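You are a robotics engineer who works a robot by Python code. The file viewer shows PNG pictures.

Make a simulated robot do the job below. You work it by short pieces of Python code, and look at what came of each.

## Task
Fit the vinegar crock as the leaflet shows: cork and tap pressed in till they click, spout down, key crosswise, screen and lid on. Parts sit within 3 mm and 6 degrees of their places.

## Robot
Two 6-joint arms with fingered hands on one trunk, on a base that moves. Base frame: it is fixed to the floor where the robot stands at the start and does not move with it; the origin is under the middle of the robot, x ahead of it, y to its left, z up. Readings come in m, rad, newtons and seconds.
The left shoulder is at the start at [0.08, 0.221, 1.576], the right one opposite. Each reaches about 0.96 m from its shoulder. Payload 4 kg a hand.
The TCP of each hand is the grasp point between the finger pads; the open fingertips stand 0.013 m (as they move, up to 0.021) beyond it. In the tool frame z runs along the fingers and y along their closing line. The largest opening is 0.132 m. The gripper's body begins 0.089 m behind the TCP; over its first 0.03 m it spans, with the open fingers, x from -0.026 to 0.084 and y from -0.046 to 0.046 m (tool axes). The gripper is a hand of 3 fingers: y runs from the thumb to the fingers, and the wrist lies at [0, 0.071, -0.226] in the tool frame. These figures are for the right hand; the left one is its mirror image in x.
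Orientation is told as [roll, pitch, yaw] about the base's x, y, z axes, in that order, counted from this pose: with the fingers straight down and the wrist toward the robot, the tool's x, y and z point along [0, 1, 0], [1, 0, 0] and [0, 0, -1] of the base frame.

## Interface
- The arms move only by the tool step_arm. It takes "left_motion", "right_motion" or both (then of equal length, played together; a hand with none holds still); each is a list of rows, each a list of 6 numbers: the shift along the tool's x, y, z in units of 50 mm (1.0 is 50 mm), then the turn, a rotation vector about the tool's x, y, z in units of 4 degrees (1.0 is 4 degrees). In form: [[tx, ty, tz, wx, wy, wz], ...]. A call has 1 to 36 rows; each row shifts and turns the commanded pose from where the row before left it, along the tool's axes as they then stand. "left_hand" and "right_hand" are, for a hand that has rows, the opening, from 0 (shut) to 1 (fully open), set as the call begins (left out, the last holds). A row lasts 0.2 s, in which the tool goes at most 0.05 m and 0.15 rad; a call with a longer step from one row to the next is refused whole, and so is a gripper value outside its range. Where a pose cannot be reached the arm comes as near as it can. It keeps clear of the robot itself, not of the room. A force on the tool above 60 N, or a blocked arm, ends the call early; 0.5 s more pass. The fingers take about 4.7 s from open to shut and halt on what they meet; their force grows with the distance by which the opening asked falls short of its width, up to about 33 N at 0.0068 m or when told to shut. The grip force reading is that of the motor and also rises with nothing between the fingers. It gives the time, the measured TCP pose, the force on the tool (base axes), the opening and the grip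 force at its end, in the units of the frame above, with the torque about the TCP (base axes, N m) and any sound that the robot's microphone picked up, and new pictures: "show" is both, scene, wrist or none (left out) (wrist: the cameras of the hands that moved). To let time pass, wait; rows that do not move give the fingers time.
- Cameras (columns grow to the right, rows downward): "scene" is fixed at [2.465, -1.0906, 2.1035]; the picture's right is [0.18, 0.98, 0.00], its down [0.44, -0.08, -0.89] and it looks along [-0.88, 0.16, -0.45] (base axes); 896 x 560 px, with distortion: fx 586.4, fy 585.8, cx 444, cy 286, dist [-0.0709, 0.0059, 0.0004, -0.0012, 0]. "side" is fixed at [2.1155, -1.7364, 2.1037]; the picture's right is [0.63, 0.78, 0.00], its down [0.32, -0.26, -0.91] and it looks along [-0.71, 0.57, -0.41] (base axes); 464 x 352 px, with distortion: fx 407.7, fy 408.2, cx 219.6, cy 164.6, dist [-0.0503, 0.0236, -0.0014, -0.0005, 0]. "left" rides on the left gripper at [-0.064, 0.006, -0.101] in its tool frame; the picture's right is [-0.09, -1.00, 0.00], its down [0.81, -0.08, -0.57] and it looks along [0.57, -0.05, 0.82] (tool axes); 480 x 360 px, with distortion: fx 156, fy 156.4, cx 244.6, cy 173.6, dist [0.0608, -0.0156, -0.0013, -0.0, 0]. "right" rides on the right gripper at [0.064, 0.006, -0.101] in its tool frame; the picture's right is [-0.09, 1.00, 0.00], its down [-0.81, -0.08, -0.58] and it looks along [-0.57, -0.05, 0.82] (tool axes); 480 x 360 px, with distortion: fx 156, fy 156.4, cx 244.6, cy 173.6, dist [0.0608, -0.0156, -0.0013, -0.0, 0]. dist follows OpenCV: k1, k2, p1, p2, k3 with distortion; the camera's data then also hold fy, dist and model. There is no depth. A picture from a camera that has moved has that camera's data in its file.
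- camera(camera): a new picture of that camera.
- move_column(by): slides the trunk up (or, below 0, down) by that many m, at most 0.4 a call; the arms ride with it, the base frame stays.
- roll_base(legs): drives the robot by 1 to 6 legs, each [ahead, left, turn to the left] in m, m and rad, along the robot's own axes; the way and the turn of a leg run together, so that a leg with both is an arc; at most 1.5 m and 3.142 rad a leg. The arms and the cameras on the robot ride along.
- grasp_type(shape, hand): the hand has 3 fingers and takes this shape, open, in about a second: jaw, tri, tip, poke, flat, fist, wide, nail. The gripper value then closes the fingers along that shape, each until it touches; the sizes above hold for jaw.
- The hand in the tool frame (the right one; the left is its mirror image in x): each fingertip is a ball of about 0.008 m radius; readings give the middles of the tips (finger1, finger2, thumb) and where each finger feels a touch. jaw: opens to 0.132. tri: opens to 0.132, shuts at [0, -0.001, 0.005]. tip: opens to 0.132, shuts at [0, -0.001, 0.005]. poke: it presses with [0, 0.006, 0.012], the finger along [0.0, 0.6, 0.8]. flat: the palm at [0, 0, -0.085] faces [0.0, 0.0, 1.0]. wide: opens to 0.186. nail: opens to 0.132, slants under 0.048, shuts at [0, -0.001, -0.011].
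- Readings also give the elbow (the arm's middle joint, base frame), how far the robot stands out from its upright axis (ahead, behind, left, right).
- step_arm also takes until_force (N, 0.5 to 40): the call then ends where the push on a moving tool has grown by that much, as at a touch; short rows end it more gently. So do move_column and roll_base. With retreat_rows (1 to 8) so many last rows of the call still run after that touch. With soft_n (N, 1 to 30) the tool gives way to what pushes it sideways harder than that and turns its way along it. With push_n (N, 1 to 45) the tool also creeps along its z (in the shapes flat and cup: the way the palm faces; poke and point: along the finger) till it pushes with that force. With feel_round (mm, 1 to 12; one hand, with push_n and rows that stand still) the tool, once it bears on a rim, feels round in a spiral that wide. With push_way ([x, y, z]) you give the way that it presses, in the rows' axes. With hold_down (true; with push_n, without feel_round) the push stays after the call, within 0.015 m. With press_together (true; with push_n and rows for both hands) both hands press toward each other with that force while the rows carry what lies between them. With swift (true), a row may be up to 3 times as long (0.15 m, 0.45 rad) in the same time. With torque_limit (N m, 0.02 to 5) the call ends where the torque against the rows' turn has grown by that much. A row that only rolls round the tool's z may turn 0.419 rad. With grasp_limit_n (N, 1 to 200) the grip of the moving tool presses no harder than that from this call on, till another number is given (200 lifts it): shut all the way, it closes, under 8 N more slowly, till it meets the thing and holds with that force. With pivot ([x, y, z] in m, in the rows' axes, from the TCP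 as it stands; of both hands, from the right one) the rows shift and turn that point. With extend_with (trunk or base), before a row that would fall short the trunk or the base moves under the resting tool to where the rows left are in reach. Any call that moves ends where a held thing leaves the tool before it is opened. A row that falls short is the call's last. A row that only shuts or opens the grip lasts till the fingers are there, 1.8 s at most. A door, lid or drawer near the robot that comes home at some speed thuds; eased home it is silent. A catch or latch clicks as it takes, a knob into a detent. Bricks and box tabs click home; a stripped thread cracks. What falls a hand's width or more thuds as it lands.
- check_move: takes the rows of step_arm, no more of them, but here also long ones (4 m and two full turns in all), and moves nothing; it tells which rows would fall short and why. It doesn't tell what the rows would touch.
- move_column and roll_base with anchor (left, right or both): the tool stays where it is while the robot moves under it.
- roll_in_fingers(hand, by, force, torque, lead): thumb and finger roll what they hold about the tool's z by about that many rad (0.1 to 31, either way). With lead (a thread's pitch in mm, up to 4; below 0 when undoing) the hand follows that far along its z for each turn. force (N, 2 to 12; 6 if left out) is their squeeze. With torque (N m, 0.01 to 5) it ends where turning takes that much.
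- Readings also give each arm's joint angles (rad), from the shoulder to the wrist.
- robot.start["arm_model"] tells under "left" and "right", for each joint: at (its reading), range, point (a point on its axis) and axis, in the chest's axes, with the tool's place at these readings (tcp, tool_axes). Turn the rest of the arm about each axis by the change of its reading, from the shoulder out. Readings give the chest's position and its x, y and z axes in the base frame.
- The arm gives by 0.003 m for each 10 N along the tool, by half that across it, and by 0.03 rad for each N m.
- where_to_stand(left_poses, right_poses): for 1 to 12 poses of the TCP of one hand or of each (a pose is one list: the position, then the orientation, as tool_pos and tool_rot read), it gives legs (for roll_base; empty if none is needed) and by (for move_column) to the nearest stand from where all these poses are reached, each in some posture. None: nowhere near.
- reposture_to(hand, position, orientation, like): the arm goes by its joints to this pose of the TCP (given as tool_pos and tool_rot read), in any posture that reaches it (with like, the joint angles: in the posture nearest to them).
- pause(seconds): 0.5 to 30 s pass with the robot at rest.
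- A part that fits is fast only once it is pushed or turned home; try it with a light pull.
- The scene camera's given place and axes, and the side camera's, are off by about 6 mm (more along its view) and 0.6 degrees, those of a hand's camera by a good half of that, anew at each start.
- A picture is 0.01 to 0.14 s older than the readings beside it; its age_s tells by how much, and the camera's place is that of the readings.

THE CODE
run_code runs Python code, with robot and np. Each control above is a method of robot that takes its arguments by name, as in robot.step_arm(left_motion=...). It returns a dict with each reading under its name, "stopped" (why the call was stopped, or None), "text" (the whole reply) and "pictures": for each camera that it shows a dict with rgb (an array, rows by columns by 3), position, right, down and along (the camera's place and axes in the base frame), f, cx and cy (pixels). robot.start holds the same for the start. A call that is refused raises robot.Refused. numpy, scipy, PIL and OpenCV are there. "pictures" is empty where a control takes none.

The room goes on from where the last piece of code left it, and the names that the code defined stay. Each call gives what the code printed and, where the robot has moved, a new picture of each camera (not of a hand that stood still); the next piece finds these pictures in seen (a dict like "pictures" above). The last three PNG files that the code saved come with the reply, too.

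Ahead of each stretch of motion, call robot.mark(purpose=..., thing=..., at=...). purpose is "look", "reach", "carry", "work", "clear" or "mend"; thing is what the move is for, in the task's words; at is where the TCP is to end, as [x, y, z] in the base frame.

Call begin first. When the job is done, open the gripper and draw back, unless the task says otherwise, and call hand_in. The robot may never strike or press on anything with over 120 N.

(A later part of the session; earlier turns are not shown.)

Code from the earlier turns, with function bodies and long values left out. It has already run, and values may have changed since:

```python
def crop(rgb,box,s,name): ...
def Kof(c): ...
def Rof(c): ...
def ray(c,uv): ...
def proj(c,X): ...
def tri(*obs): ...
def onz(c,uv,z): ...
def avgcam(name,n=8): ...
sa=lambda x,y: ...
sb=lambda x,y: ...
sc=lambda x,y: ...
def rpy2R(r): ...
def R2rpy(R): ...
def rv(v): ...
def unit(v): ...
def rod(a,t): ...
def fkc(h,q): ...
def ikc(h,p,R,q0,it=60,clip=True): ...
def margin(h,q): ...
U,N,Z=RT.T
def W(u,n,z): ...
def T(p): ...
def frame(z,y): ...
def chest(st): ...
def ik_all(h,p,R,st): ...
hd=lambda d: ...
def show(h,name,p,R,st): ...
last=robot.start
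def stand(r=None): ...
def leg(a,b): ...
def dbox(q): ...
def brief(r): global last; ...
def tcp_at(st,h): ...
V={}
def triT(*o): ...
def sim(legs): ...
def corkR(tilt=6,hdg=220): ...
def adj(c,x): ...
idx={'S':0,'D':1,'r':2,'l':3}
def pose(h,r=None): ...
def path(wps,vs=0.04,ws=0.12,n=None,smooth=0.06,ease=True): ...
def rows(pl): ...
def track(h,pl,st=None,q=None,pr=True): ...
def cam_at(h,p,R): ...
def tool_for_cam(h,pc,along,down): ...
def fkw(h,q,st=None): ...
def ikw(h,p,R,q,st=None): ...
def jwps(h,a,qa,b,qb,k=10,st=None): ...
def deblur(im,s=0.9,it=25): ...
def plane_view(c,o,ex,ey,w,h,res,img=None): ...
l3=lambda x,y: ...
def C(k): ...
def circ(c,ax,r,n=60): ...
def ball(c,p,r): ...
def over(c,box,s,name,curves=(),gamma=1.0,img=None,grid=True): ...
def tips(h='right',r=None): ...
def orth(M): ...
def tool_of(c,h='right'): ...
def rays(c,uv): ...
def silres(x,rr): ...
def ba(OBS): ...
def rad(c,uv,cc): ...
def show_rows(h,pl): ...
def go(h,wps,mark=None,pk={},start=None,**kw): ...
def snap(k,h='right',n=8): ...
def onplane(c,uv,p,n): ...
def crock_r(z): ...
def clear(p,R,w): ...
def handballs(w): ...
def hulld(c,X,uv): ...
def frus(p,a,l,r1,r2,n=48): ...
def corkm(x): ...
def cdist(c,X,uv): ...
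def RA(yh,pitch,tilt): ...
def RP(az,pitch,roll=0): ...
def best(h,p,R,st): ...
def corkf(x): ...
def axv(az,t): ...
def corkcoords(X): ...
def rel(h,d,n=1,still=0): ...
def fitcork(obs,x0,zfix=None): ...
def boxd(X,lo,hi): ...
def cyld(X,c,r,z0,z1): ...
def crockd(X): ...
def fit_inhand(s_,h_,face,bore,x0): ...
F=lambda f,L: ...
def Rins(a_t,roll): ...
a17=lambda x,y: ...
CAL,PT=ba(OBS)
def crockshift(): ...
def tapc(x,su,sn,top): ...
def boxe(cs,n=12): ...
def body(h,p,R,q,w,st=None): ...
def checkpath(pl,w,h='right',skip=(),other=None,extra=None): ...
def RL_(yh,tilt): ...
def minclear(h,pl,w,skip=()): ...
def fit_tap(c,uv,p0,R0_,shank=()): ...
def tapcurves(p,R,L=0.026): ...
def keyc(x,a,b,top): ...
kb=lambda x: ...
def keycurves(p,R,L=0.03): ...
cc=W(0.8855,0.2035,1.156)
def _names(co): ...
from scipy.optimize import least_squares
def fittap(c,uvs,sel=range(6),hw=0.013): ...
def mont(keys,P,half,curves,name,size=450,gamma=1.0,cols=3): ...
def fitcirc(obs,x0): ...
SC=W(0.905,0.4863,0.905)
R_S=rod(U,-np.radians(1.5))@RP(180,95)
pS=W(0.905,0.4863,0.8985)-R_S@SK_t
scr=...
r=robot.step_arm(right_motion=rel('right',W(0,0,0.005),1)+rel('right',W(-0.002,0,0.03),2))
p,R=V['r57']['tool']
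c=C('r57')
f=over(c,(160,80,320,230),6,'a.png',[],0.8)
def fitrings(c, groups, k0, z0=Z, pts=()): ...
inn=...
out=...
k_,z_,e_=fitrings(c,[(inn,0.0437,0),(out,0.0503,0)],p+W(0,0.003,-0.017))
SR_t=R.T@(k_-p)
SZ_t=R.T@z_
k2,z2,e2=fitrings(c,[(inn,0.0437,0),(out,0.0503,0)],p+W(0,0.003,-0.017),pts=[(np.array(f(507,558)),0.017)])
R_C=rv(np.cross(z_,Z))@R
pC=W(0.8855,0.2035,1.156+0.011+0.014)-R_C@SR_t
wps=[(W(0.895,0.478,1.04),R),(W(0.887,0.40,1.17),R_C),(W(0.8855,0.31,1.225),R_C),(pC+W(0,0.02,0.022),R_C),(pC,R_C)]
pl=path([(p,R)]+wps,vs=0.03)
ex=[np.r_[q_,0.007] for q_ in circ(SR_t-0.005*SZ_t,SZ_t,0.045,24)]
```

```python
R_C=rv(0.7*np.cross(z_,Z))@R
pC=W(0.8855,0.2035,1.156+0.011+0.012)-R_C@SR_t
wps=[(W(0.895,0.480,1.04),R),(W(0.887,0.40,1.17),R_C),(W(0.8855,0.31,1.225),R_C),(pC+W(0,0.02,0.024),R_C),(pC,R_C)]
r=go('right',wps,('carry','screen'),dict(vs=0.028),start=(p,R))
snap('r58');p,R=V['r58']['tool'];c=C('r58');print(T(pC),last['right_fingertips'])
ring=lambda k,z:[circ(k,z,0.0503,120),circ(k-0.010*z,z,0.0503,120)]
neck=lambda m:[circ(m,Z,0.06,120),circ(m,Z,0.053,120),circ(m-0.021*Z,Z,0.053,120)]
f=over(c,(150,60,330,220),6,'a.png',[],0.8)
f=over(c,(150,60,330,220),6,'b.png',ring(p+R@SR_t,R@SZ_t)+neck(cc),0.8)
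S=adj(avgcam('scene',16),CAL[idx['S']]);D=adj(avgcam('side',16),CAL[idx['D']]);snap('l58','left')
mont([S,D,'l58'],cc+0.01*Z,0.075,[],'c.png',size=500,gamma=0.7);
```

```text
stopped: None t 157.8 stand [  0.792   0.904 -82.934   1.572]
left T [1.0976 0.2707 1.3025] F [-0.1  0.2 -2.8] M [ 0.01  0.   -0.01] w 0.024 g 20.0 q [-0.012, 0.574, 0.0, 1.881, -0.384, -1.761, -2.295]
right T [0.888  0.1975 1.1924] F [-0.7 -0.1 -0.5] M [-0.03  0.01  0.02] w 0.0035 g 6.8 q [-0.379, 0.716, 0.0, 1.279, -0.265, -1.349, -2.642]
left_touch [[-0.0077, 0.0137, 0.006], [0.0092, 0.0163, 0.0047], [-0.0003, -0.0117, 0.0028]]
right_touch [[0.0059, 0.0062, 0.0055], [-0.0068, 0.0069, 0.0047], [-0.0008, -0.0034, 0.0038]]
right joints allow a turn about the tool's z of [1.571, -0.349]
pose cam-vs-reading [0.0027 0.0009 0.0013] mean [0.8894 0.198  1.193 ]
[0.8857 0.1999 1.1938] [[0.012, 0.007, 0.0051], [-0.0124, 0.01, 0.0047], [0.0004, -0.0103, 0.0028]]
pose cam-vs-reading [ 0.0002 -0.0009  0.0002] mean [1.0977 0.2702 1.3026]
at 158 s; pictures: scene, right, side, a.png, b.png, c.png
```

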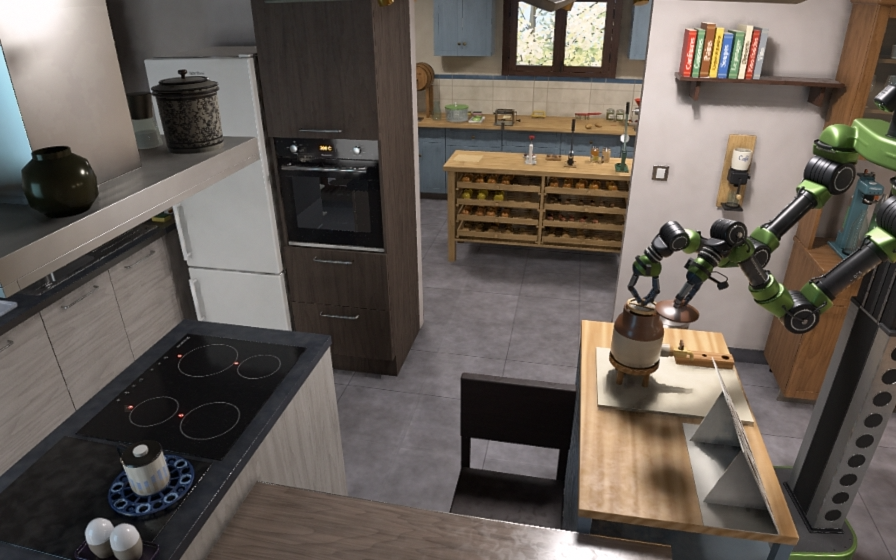

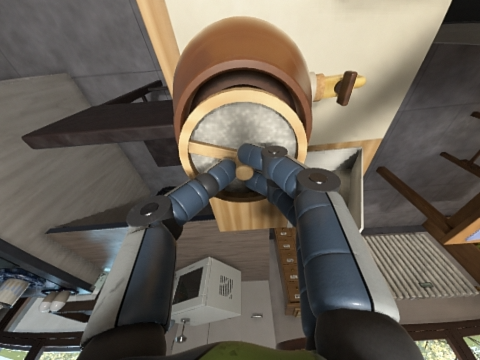

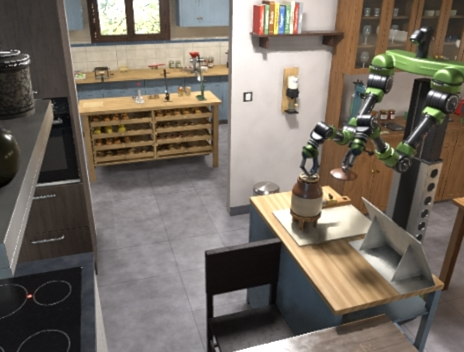

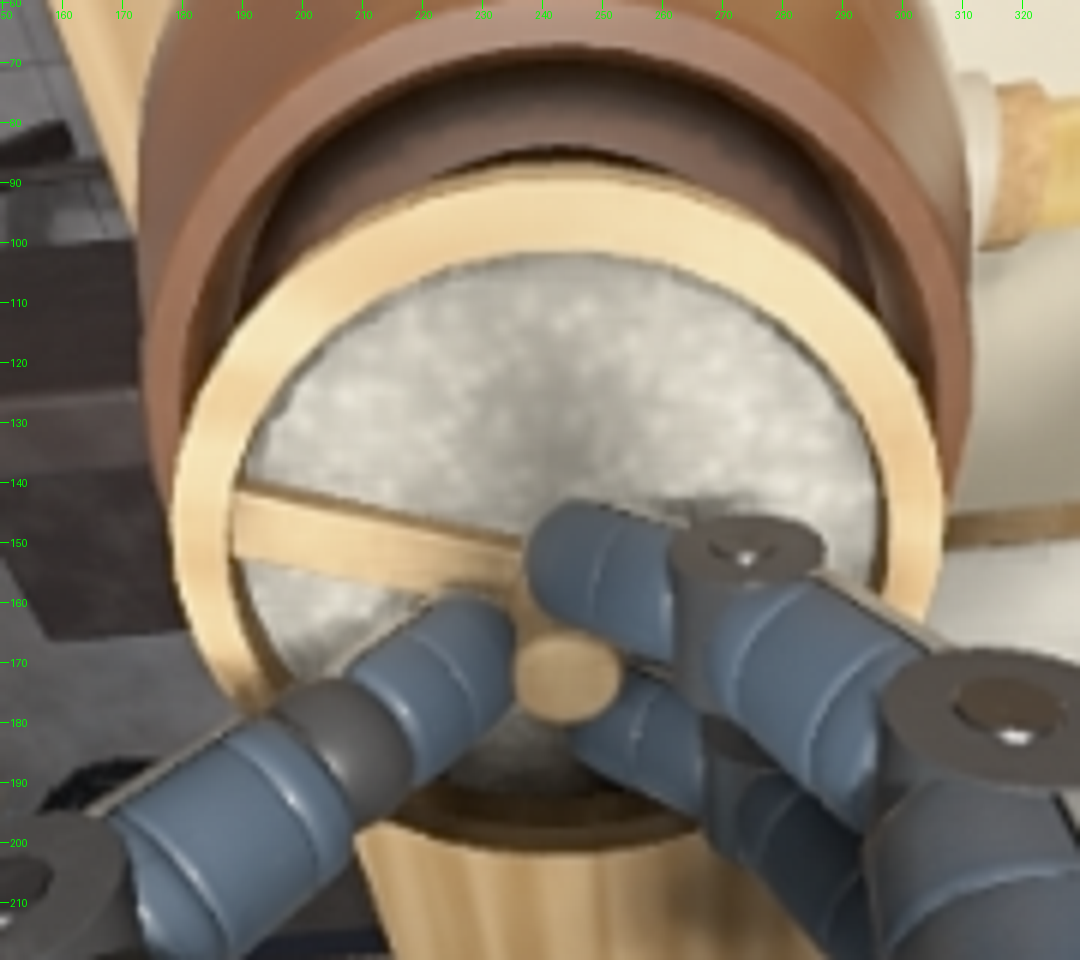

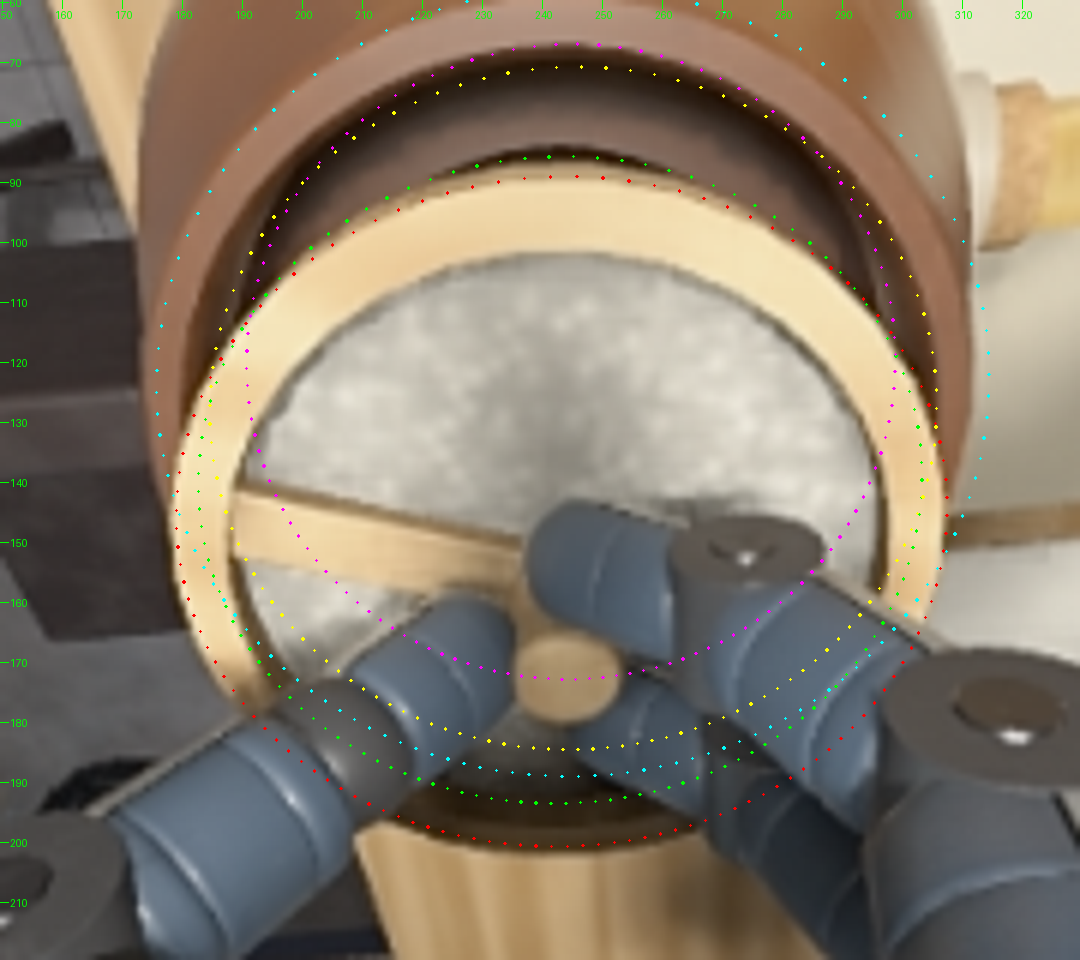

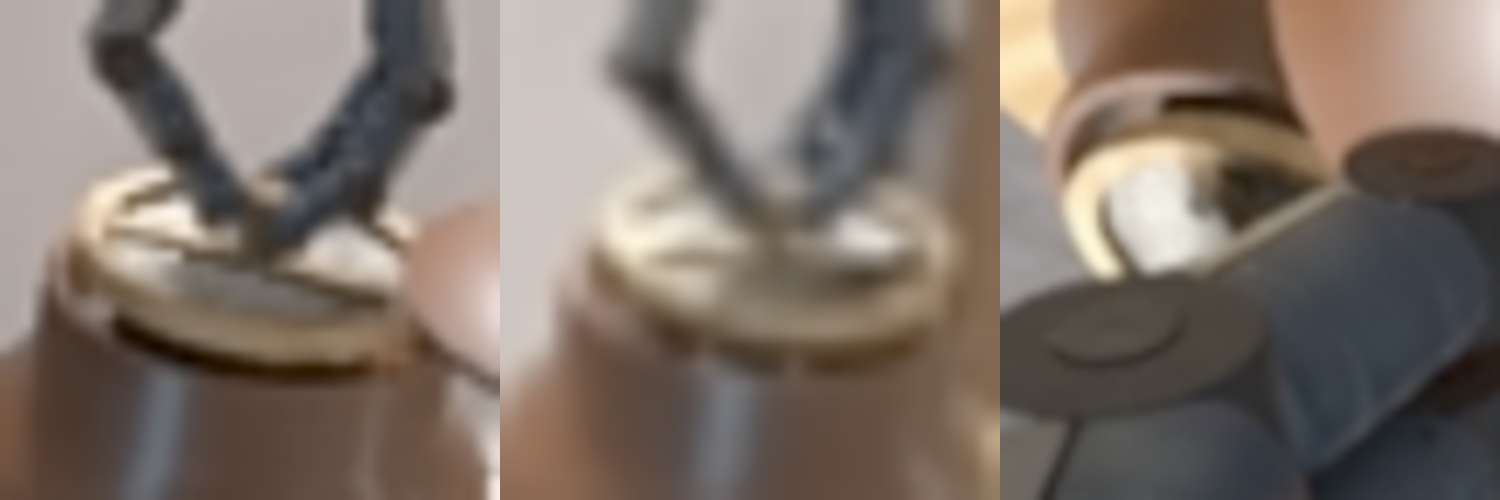

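```python
rin=np.array([f(*q_) for q_ in [(182,380),(196,290),(243,195),(330,113),(440,61),(560,43),(680,61),(790,115),(875,200),(922,295),(934,380)]])
for z0 in (1.153,1.156,1.159):
    P=np.array([T(onz(c,q_,z0))[:2] for q_ in rin]);s=least_squares(lambda x:np.linalg.norm(P-x[:2],axis=1)-x[2],[0.885,0.2,0.05]);print(z0,s.x,np.round(s.fun*1000,1))
inn=np.array([f(*q_) for q_ in [(560,251),(390,292),(275,402),(227,535),(262,668),(480,818),(560,827),(650,818),(889,535),(853,395),(740,290)]])
out=np.array([f(*q_) for q_ in [(560,178),(232,338),(172,530),(215,672),(460,841),(560,854),(660,843),(944,520),(886,338)]])
k_,z_,e_=fitrings(c,[(inn,0.0437,0),(out,0.0503,0)],p+W(0,0.003,-0.017),pts=[(np.array(f(567,678)),0.017)]);print(T(k_),T(z_),e_)
f3=over(c,(160,5,330,150),6,'a.png',[circ(W(0.885,0.2015,1.156),Z,0.055,120),circ(W(0.885,0.2015,1.156),Z,0.060,120)],0.8)
mont([S,D,'l58'],cc+0.01*Z,0.075,ring(k_,z_)+[circ(W(0.885,0.2015,1.156),Z,0.060,120)],'c.png',size=500,gamma=0.7);
```

```text
1.153 [0.8863 0.2013 0.0561] [-0.2  0.2  0.3 -0.  -0.2 -0.2 -0.1  0.1  0.2  0.2 -0.2]
1.156 [0.8848 0.2015 0.0548] [-0.2  0.2  0.3 -0.  -0.2 -0.2 -0.1  0.1  0.2  0.2 -0.2]
1.159 [0.8832 0.2016 0.0535] [-0.2  0.1  0.3 -0.  -0.2 -0.2 -0.1  0.1  0.2  0.2 -0.2]
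[0.8893 0.2012 1.1788] [-0.0269  0.019   0.9995] [-0.2  0.1 -0.7  0.3 -0.  -0.2  0.   0.5 -0.4  0.4  0.6  0.1  0.2  0.2
 -0.1 -0.5 -0.1  0.3 -0.1 -0.4  0.  -0.2]
at 158 s; pictures: a.png, c.png
```

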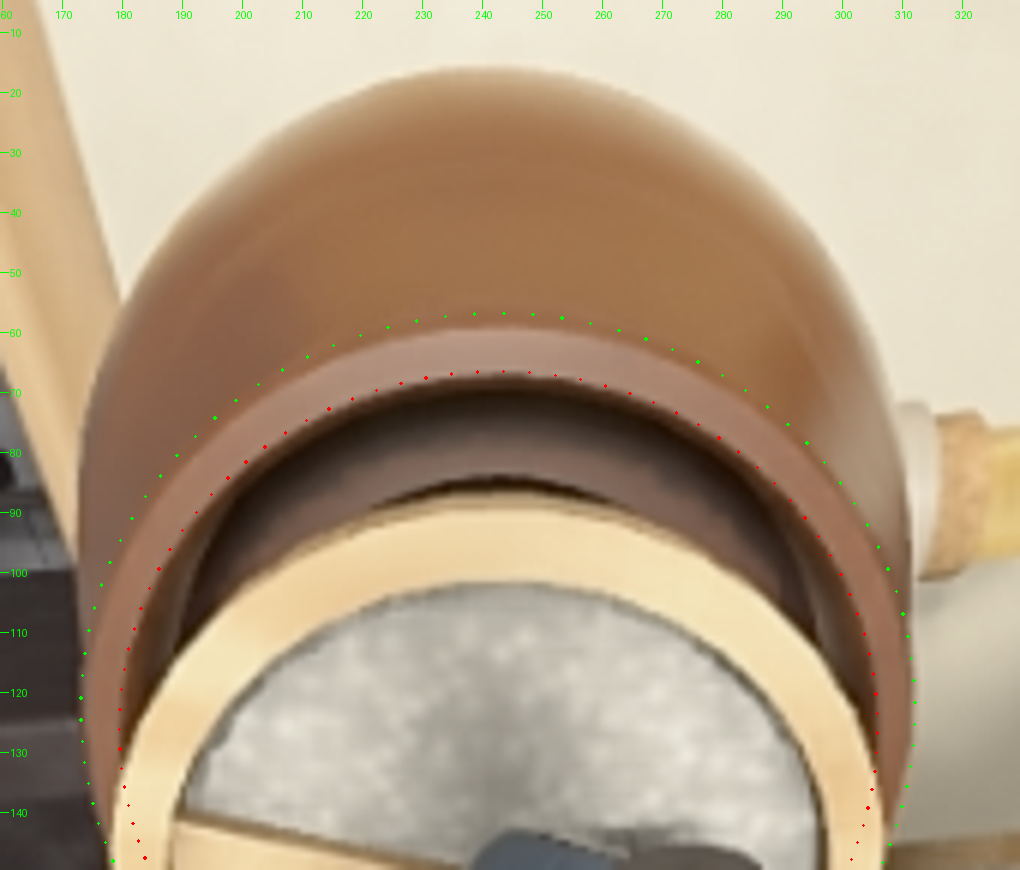

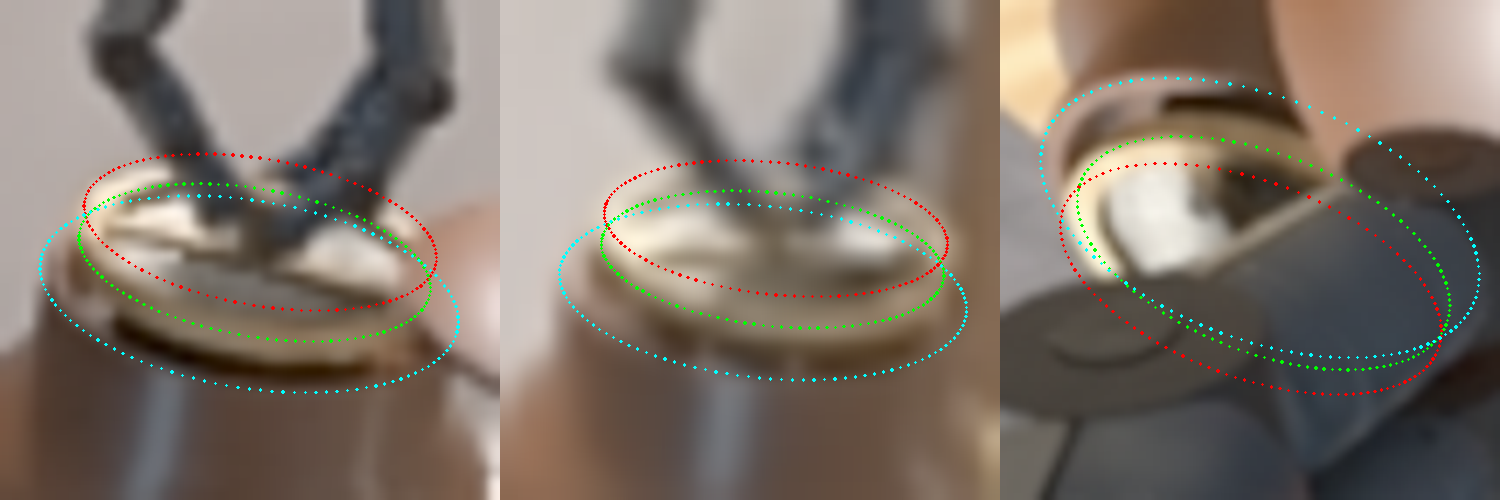

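```python
sc_=0.052/0.0503
k3=c['position']+(k_-c['position'])*sc_;print(T(k3))
z3=unit(z_+Z)
ring=lambda k,z:[circ(k,z,0.052,120),circ(k-0.008*z,z,0.052,120)]
mont([S,D,'l58'],cc+0.01*Z,0.075,ring(k3,z3)+[circ(W(0.885,0.2015,1.156),Z,0.059,120)],'c.png',size=500,gamma=0.7);
sc2=C('r55')['position']+(W(0.905,0.4857,0.888)-C('r55')['position'])*0.052/0.0508;print(T(sc2))
mont(['r33','r34','r39','r55','r45','r53'],SC-0.01*Z,0.065,ring(sc2,Z),'b.png');
```

```text
[0.8918 0.201  1.1752]
[0.9067 0.4853 0.8849]
at 158 s; pictures: c.png, b.png
```

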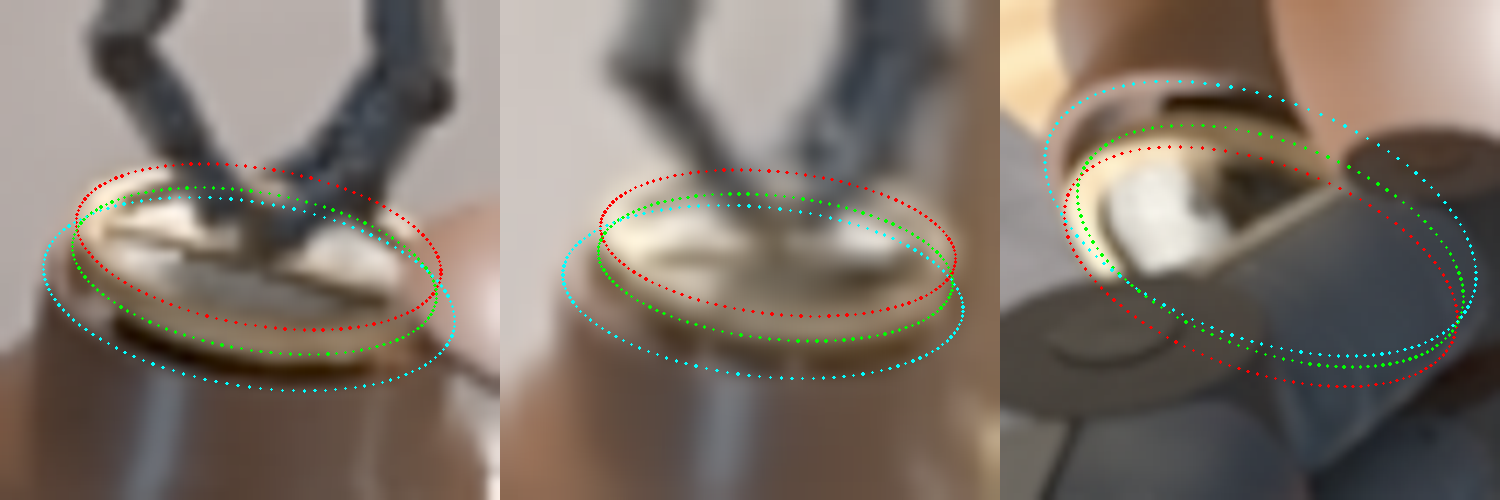

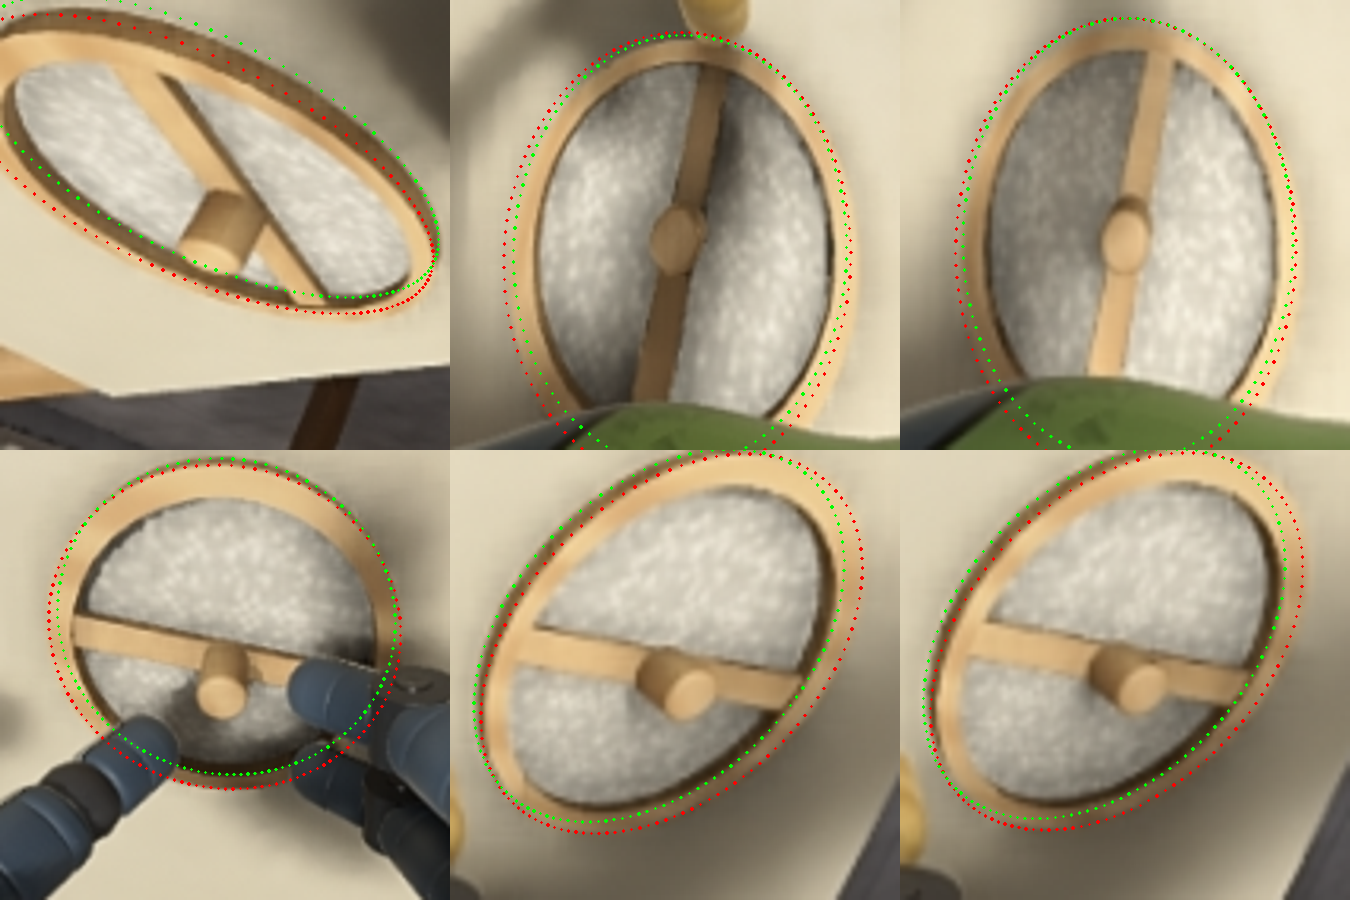

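```python
robot.mark(purpose='carry',thing='screen',at=[float(v) for v in p+W(-0.006,0.0005,-0.032)])
r=robot.step_arm(right_motion=rel('right',W(-0.006,0.0005,-0.003),2)+rel('right',W(0,0,-0.016),5),until_force=2.5);brief(r)
snap('r59');p,R=V['r59']['tool'];c=C('r59');print(last['right_fingertips'])
f=over(c,(150,60,330,220),6,'a.png',[],0.8)
S=adj(avgcam('scene',16),CAL[idx['S']]);D=adj(avgcam('side',16),CAL[idx['D']]);snap('l59','left')
mont([S,D,'l59'],cc+0.01*Z,0.075,[],'c.png',size=500,gamma=0.7);
```

```text
stopped: stopped in row 7 (right hand): the force on the tool changed by as much as was asked; the commanded pose now lies on the row's line, as far along as the tool got t 159.8 stand [  0.792   0.904 -82.934   1.572]
left T [1.098  0.2703 1.3021] F [ 0.9 -1.1 -1.7] M [-0.04 -0.02 -0.02] w 0.0241 g 20.0 q [-0.012, 0.576, 0.0, 1.88, -0.384, -1.761, -2.295]
right T [0.8814 0.1978 1.1797] F [1.6 1.  0.5] M [ 0.01 -0.03 -0.01] w 0.0026 g 8.8 q [-0.367, 0.695, 0.0, 1.279, -0.26, -1.326, -2.648]
left_touch [[-0.0083, 0.0135, 0.0061], [0.0085, 0.0158, 0.0044], [-0.0006, -0.0122, 0.0022]]
right_touch [[0.0052, 0.0061, 0.0057], [-0.0078, 0.0069, 0.0039], [-0.0007, -0.003, 0.0044]]
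right joints allow a turn about the tool's z of [1.571, -0.349]
stopped in row 7 (right hand) the force on the tool changed by as much as was asked; the commanded pose now lies on the row's line, as far along as the tool got
pose cam-vs-reading [0.0012 0.001  0.0005] mean [0.882  0.1983 1.18  ]
[[0.012, 0.007, 0.0051], [-0.0124, 0.01, 0.0047], [0.0002, -0.01, 0.0042]]
pose cam-vs-reading [ 0.0002 -0.0009  0.0003] mean [1.0981 0.2698 1.3022]
at 160 s; pictures: scene, right, side, a.png, c.png
```

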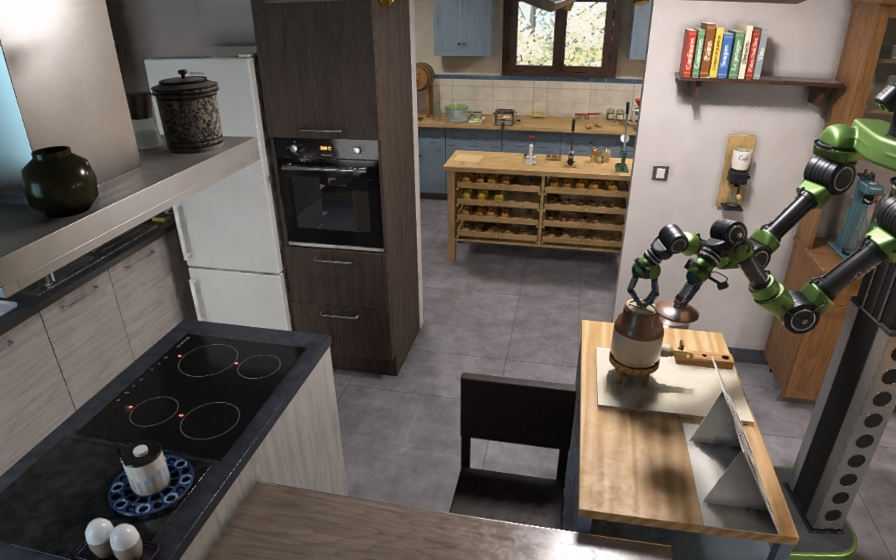

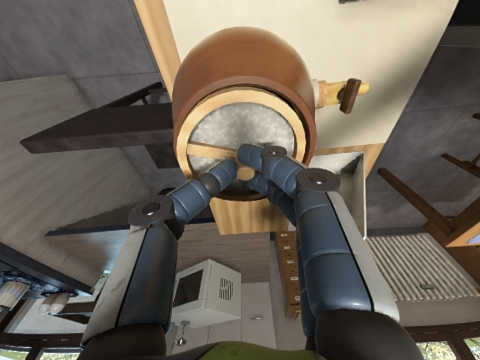

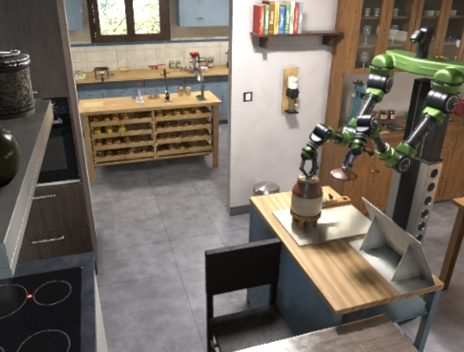

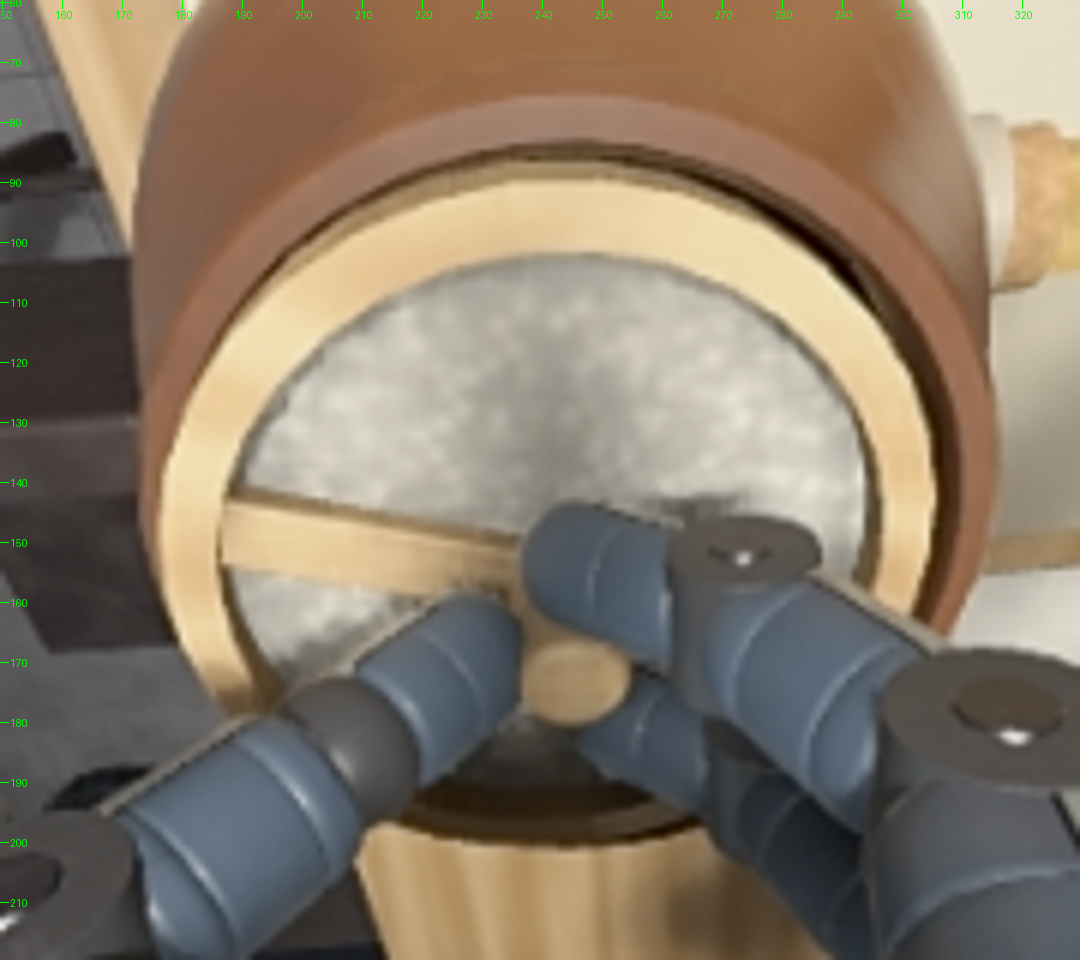

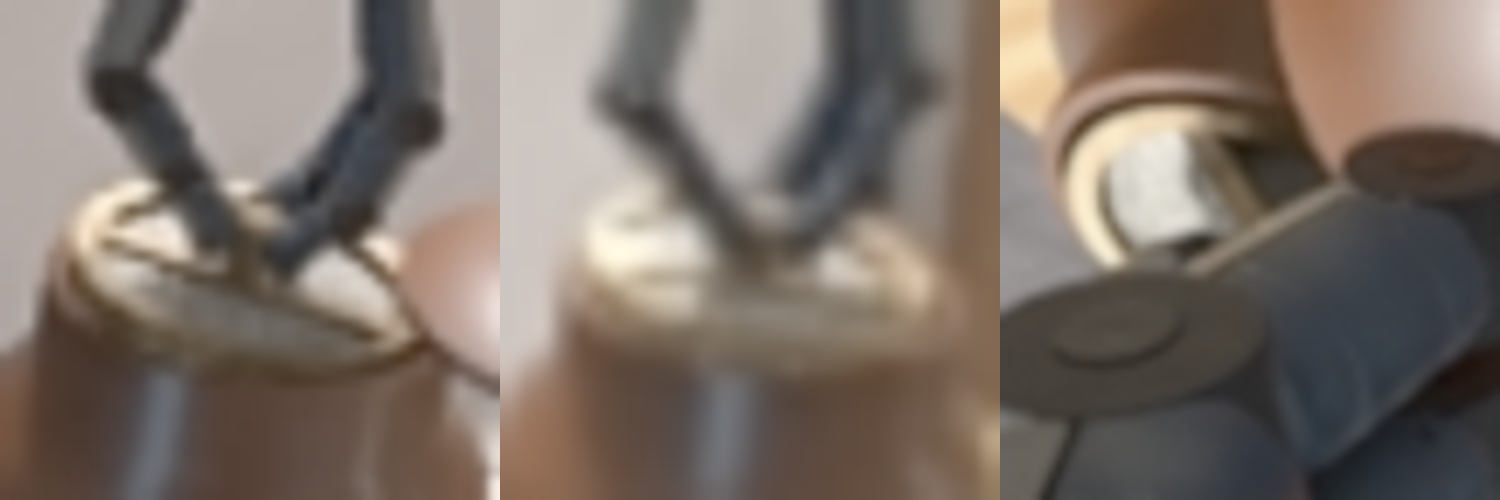

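```python
rin=np.array([f(*q_) for q_ in [(290,248),(350,204),(450,158),(570,139),(690,158),(800,212),(885,292),(940,385),(960,480),(948,585)]])
for z0 in (1.153,1.156,1.159):
    P=np.array([T(onz(c,q_,z0))[:2] for q_ in rin]);s=least_squares(lambda x:np.linalg.norm(P-x[:2],axis=1)-x[2],[0.885,0.2,0.05]);print(z0,s.x,np.round(s.fun*1000,1))
inn=np.array([f(*q_) for q_ in [(570,251),(390,293),(268,405),(218,545),(255,680),(480,816),(560,822),(650,812),(882,520),(848,390),(740,286)]])
out=np.array([f(*q_) for q_ in [(570,178),(226,338),(160,540),(203,680),(460,838),(560,848),(660,836),(936,500),(886,338)]])
k_,z_,e_=fitrings(c,[(inn,0.0443,0),(out,0.051,0)],p+W(0,0.003,-0.017),pts=[(np.array(f(575,683)),0.017)]);print(T(k_),T(z_),e_)
ring=lambda k,z:[circ(k,z,0.051,120),circ(k-0.008*z,z,0.051,120)]
f=over(c,(150,60,330,220),6,'b.png',ring(k_,z_)+[circ(W(0.884,0.2015,1.157),Z,0.0543,120)],0.8)
mont([S,D,'l59'],cc+0.01*Z,0.075,ring(k_,z_)[:1]+[circ(W(0.884,0.2015,1.157),Z,0.0583,120)],'c.png',size=500,gamma=0.7);
```

```text
1.153 [0.8875 0.2017 0.0567] [-0.3 -0.2  0.2  0.5  0.3 -0.1 -0.5 -0.3 -0.1  0.4]
1.156 [0.8855 0.2019 0.0552] [-0.3 -0.2  0.2  0.5  0.3 -0.1 -0.4 -0.3 -0.1  0.4]
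1.159 [0.8836 0.202  0.0538] [-0.3 -0.2  0.2  0.5  0.3 -0.1 -0.4 -0.3 -0.1  0.4]
[0.8825 0.2012 1.1649] [0.008 0.077 0.997] [-0.1  0.1 -0.5  0.1  0.1 -0.5 -0.1  0.9 -0.7  0.1  0.9 -0.   0.3  0.1
 -0.  -1.  -0.2  0.8 -0.3 -0.5 -0.3 -0.6]
at 160 s; pictures: b.png, c.png
```

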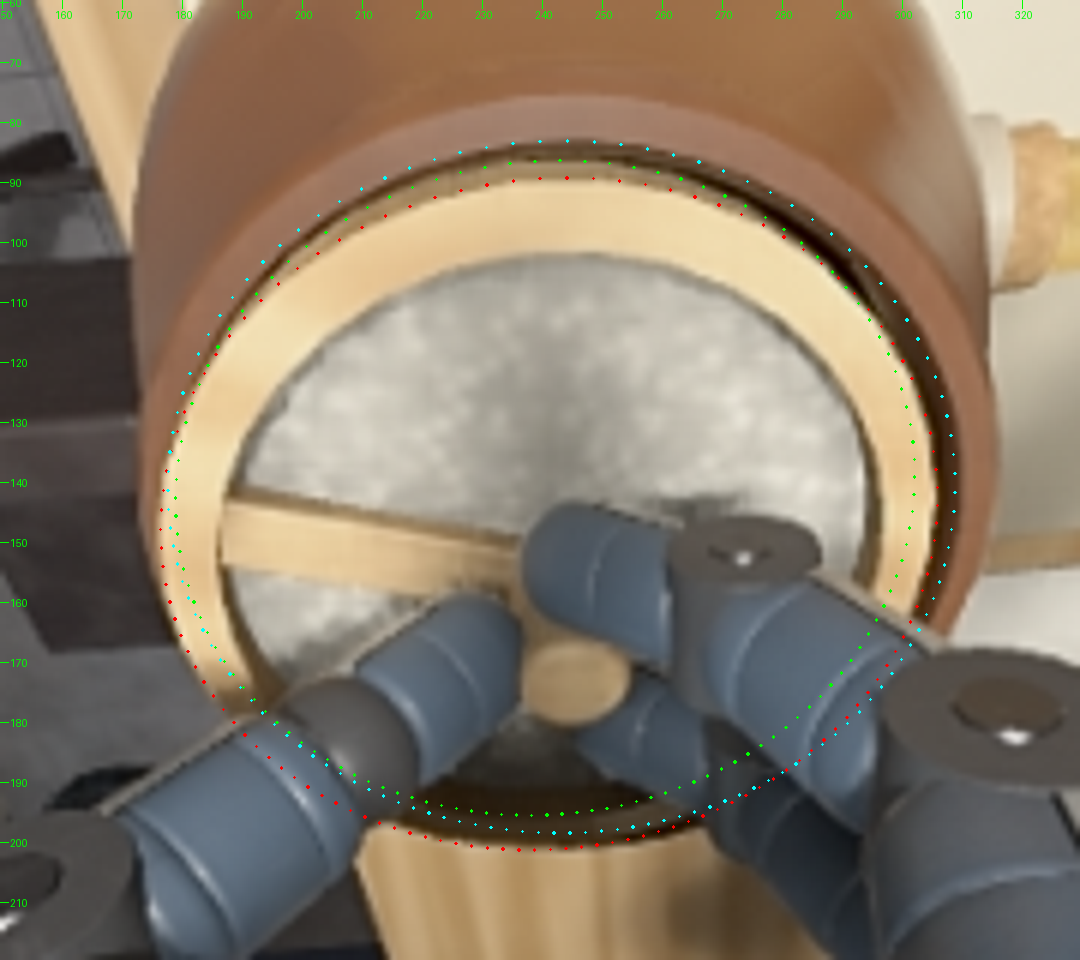

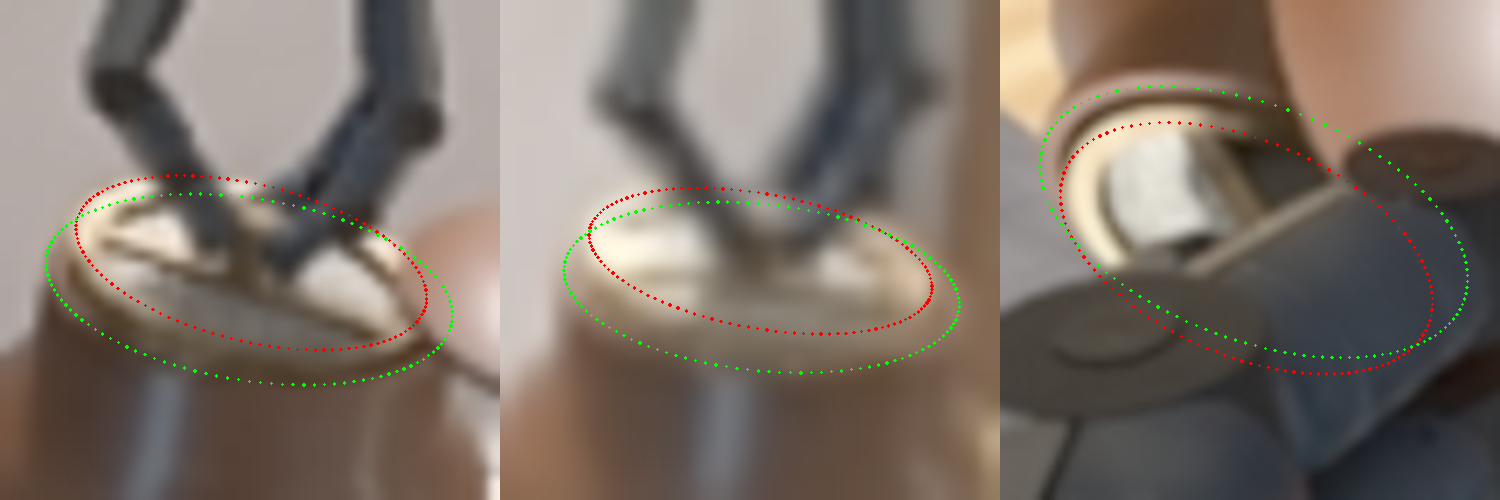

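```python
SR_t=R.T@(k_-0.004*z_-p)
Rb=rod(U,np.radians(3))@rod(N,-np.radians(1.5))@R
pb=p+R@SR_t+W(0.0014,0.0015,0.0005)-Rb@SR_t
pc=pb+W(0,0,-0.016)
pl=path([(p,R),(pb,Rb)],n=3,ease=False)+path([(pb,Rb),(pc,Rb)],n=6,ease=False)[1:]
robot.mark(purpose='carry',thing='screen',at=[float(v) for v in pc])
r=robot.step_arm(right_motion=rows(pl),until_force=3.5);brief(r)
snap('r60');p,R=V['r60']['tool'];c=C('r60');print(last['right_fingertips'],T(pc))
f=over(c,(150,60,330,220),6,'a.png',[],0.8)
S=adj(avgcam('scene',16),CAL[idx['S']]);D=adj(avgcam('side',16),CAL[idx['D']]);snap('l60','left')
mont([S,D,'l60'],cc+0.01*Z,0.075,[],'c.png',size=500,gamma=0.7);
```

```text
stopped: stopped in row 8 (right hand): the force on the tool changed by as much as was asked; the commanded pose now lies on the row's line, as far along as the tool got t 162.0 stand [  0.792   0.904 -82.934   1.571]
left T [1.0981 0.2704 1.3023] F [ 0.1 -1.7 -1.7] M [-0.01 -0.02  0.  ] w 0.0236 g 19.5 q [-0.012, 0.576, 0.0, 1.88, -0.384, -1.761, -2.295]
right T [0.8832 0.1991 1.1734] F [2.8 0.5 0.8] M [-0.04  0.06 -0.04] w 0.0027 g 9.2 q [-0.353, 0.714, 0.0, 1.232, -0.211, -1.335, -2.646]
left_touch [[-0.0087, 0.0137, 0.0063], [0.009, 0.0155, 0.0043], [0.0004, -0.0128, 0.0027]]
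right_touch [[0.006, 0.0053, 0.0073], [-0.0068, 0.0077, 0.0042], [-0.0012, -0.003, 0.0052]]
right joints allow a turn about the tool's z of [1.396, -0.349]
stopped in row 8 (right hand) the force on the tool changed by as much as was asked; the commanded pose now lies on the row's line, as far along as the tool got
pose cam-vs-reading [0.     0.0001 0.0008] mean [0.8833 0.1992 1.1738]
[[0.012, 0.007, 0.0051], [-0.0121, 0.0105, 0.0059], [0.0005, -0.0088, 0.0027]] [0.8829 0.1988 1.1643]
pose cam-vs-reading [ 0.0001 -0.0009  0.0002] mean [1.0982 0.27   1.3024]
at 162 s; pictures: scene, right, side, a.png, c.png
```

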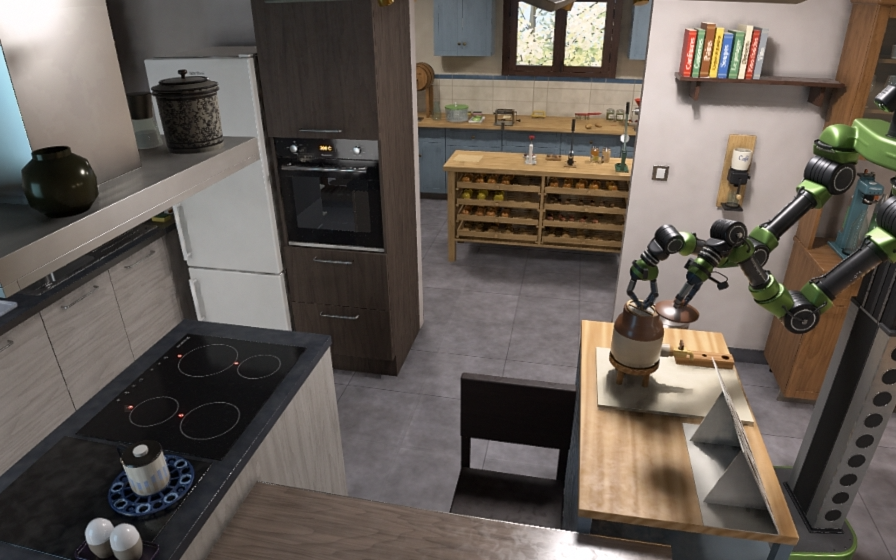

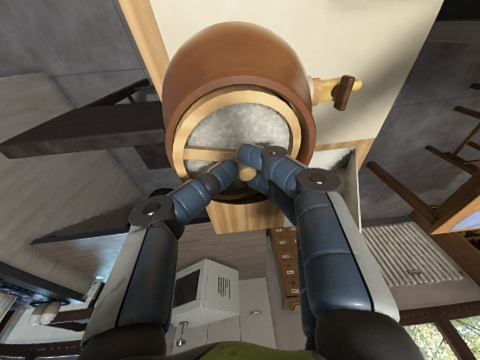

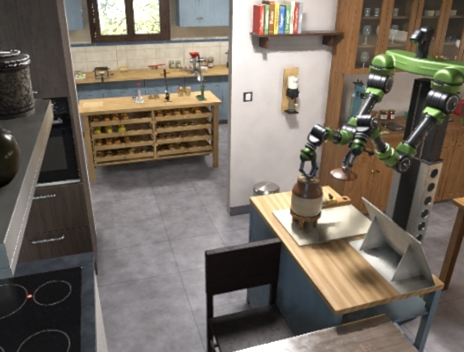

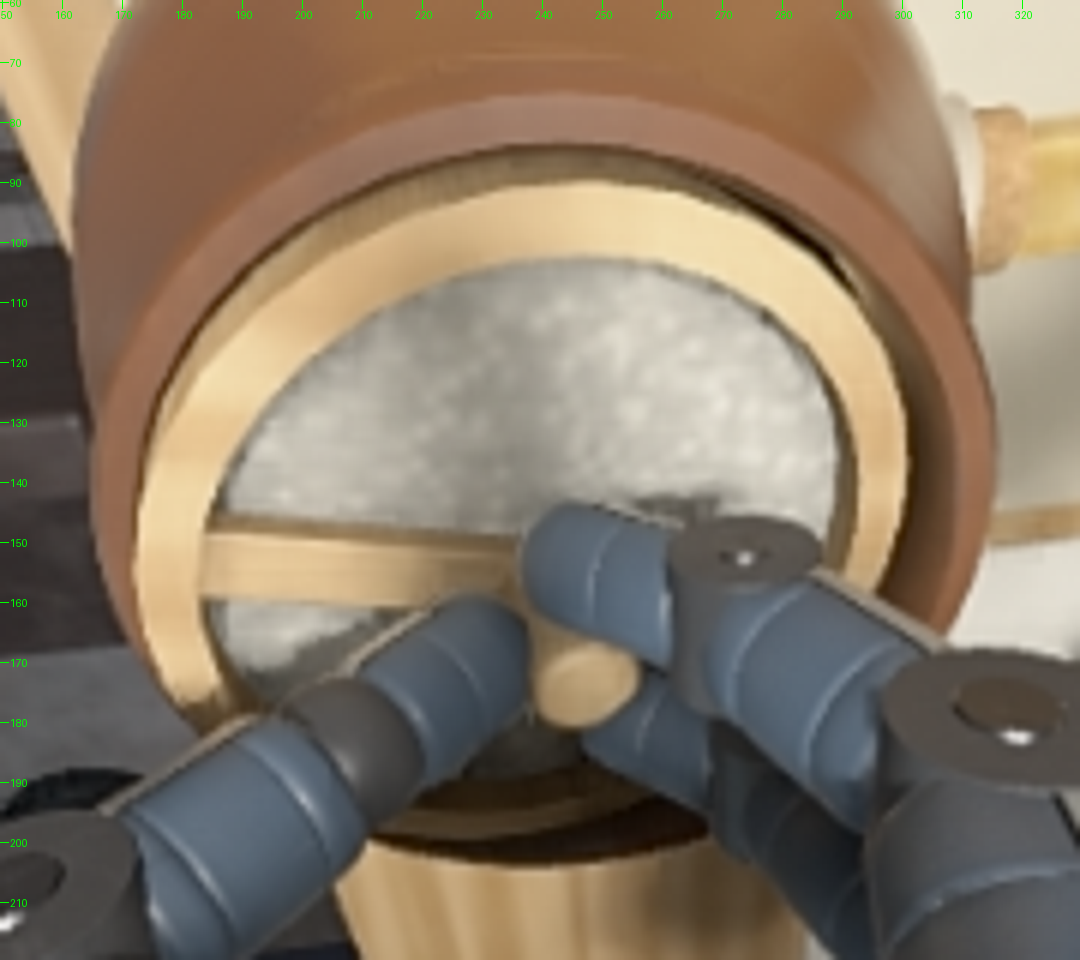

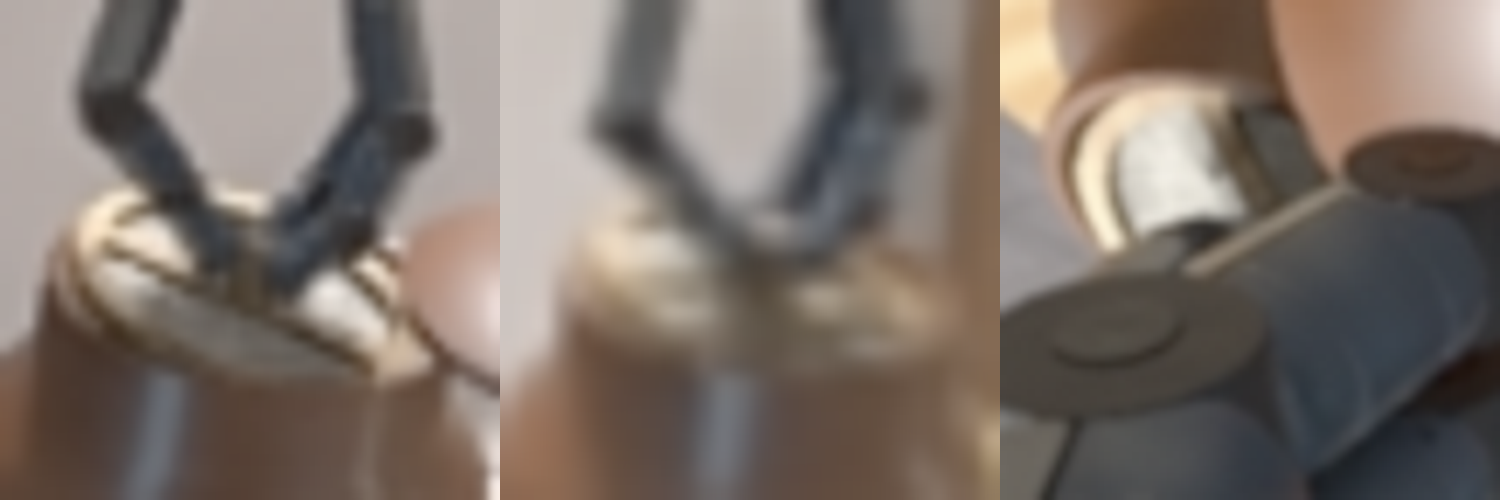

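```python
rin=np.array([f(*q_) for q_ in [(131,500),(150,400),(200,320),(290,235),(400,174),(560,143),(690,160),(800,212),(885,292),(940,390),(954,470),(938,590)]])
for z0 in (1.156,1.159,1.162):
    P=np.array([T(onz(c,q_,z0))[:2] for q_ in rin]);s=least_squares(lambda x:np.linalg.norm(P-x[:2],axis=1)-x[2],[0.885,0.2,0.05]);print(z0,s.x,np.round(s.fun*1000,1))
inn=np.array([f(*q_) for q_ in [(590,256),(400,303),(265,410),(197,570),(225,690),(440,820),(540,811),(630,787),(860,490),(835,380),(740,289)]])
out=np.array([f(*q_) for q_ in [(590,181),(350,243),(208,360),(137,560),(175,700),(420,837),(540,830),(640,803),(908,460),(862,312),(750,215)]])
k_,z_,e_=fitrings(c,[(inn,0.0443,0),(out,0.051,0)],p+W(0,0.003,-0.017),pts=[(np.array(f(587,685)),0.017)]);print(T(k_),T(z_),e_)
print('bottom centre',T(k_-0.008*z_),'knob',R.T@(k_+0.0105*z_-p))
f=over(c,(150,60,330,220),6,'b.png',ring(k_,z_)+[circ(k_+0.017*z_,z_,0.0065)],0.8)
mont([S,D,'l60'],cc+0.01*Z,0.075,ring(k_,z_)[:1]+[circ(W(0.884,0.2015,1.157),Z,0.0583,120)],'c.png',size=500,gamma=0.7);
```

```text
1.156 [0.8855 0.2021 0.0549] [ 0.3  0.3 -0.3 -0.5 -0.2  0.2  0.4  0.2 -0.1  0.  -0.2 -0.1]
1.159 [0.8834 0.2022 0.0533] [ 0.3  0.3 -0.3 -0.5 -0.2  0.2  0.3  0.2 -0.1  0.  -0.2 -0.1]
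1.162 [0.8813 0.2022 0.0518] [ 0.3  0.3 -0.3 -0.5 -0.2  0.2  0.3  0.2 -0.   0.  -0.2 -0.1]
[0.8832 0.2018 1.1599] [0.0806 0.1849 0.9795] [-0.2 -0.4 -0.2  0.4  0.3  1.   0.2  0.5 -0.2  0.3  0.3  0.   0.1  0.4
 -0.4 -0.4 -0.5 -0.7 -0.3 -0.  -0.3  0.2  0.1 -0. ]
bottom centre [0.8825 0.2003 1.152 ] knob [-0.0004  0.0043  0.004 ]
at 162 s; pictures: b.png, c.png
```

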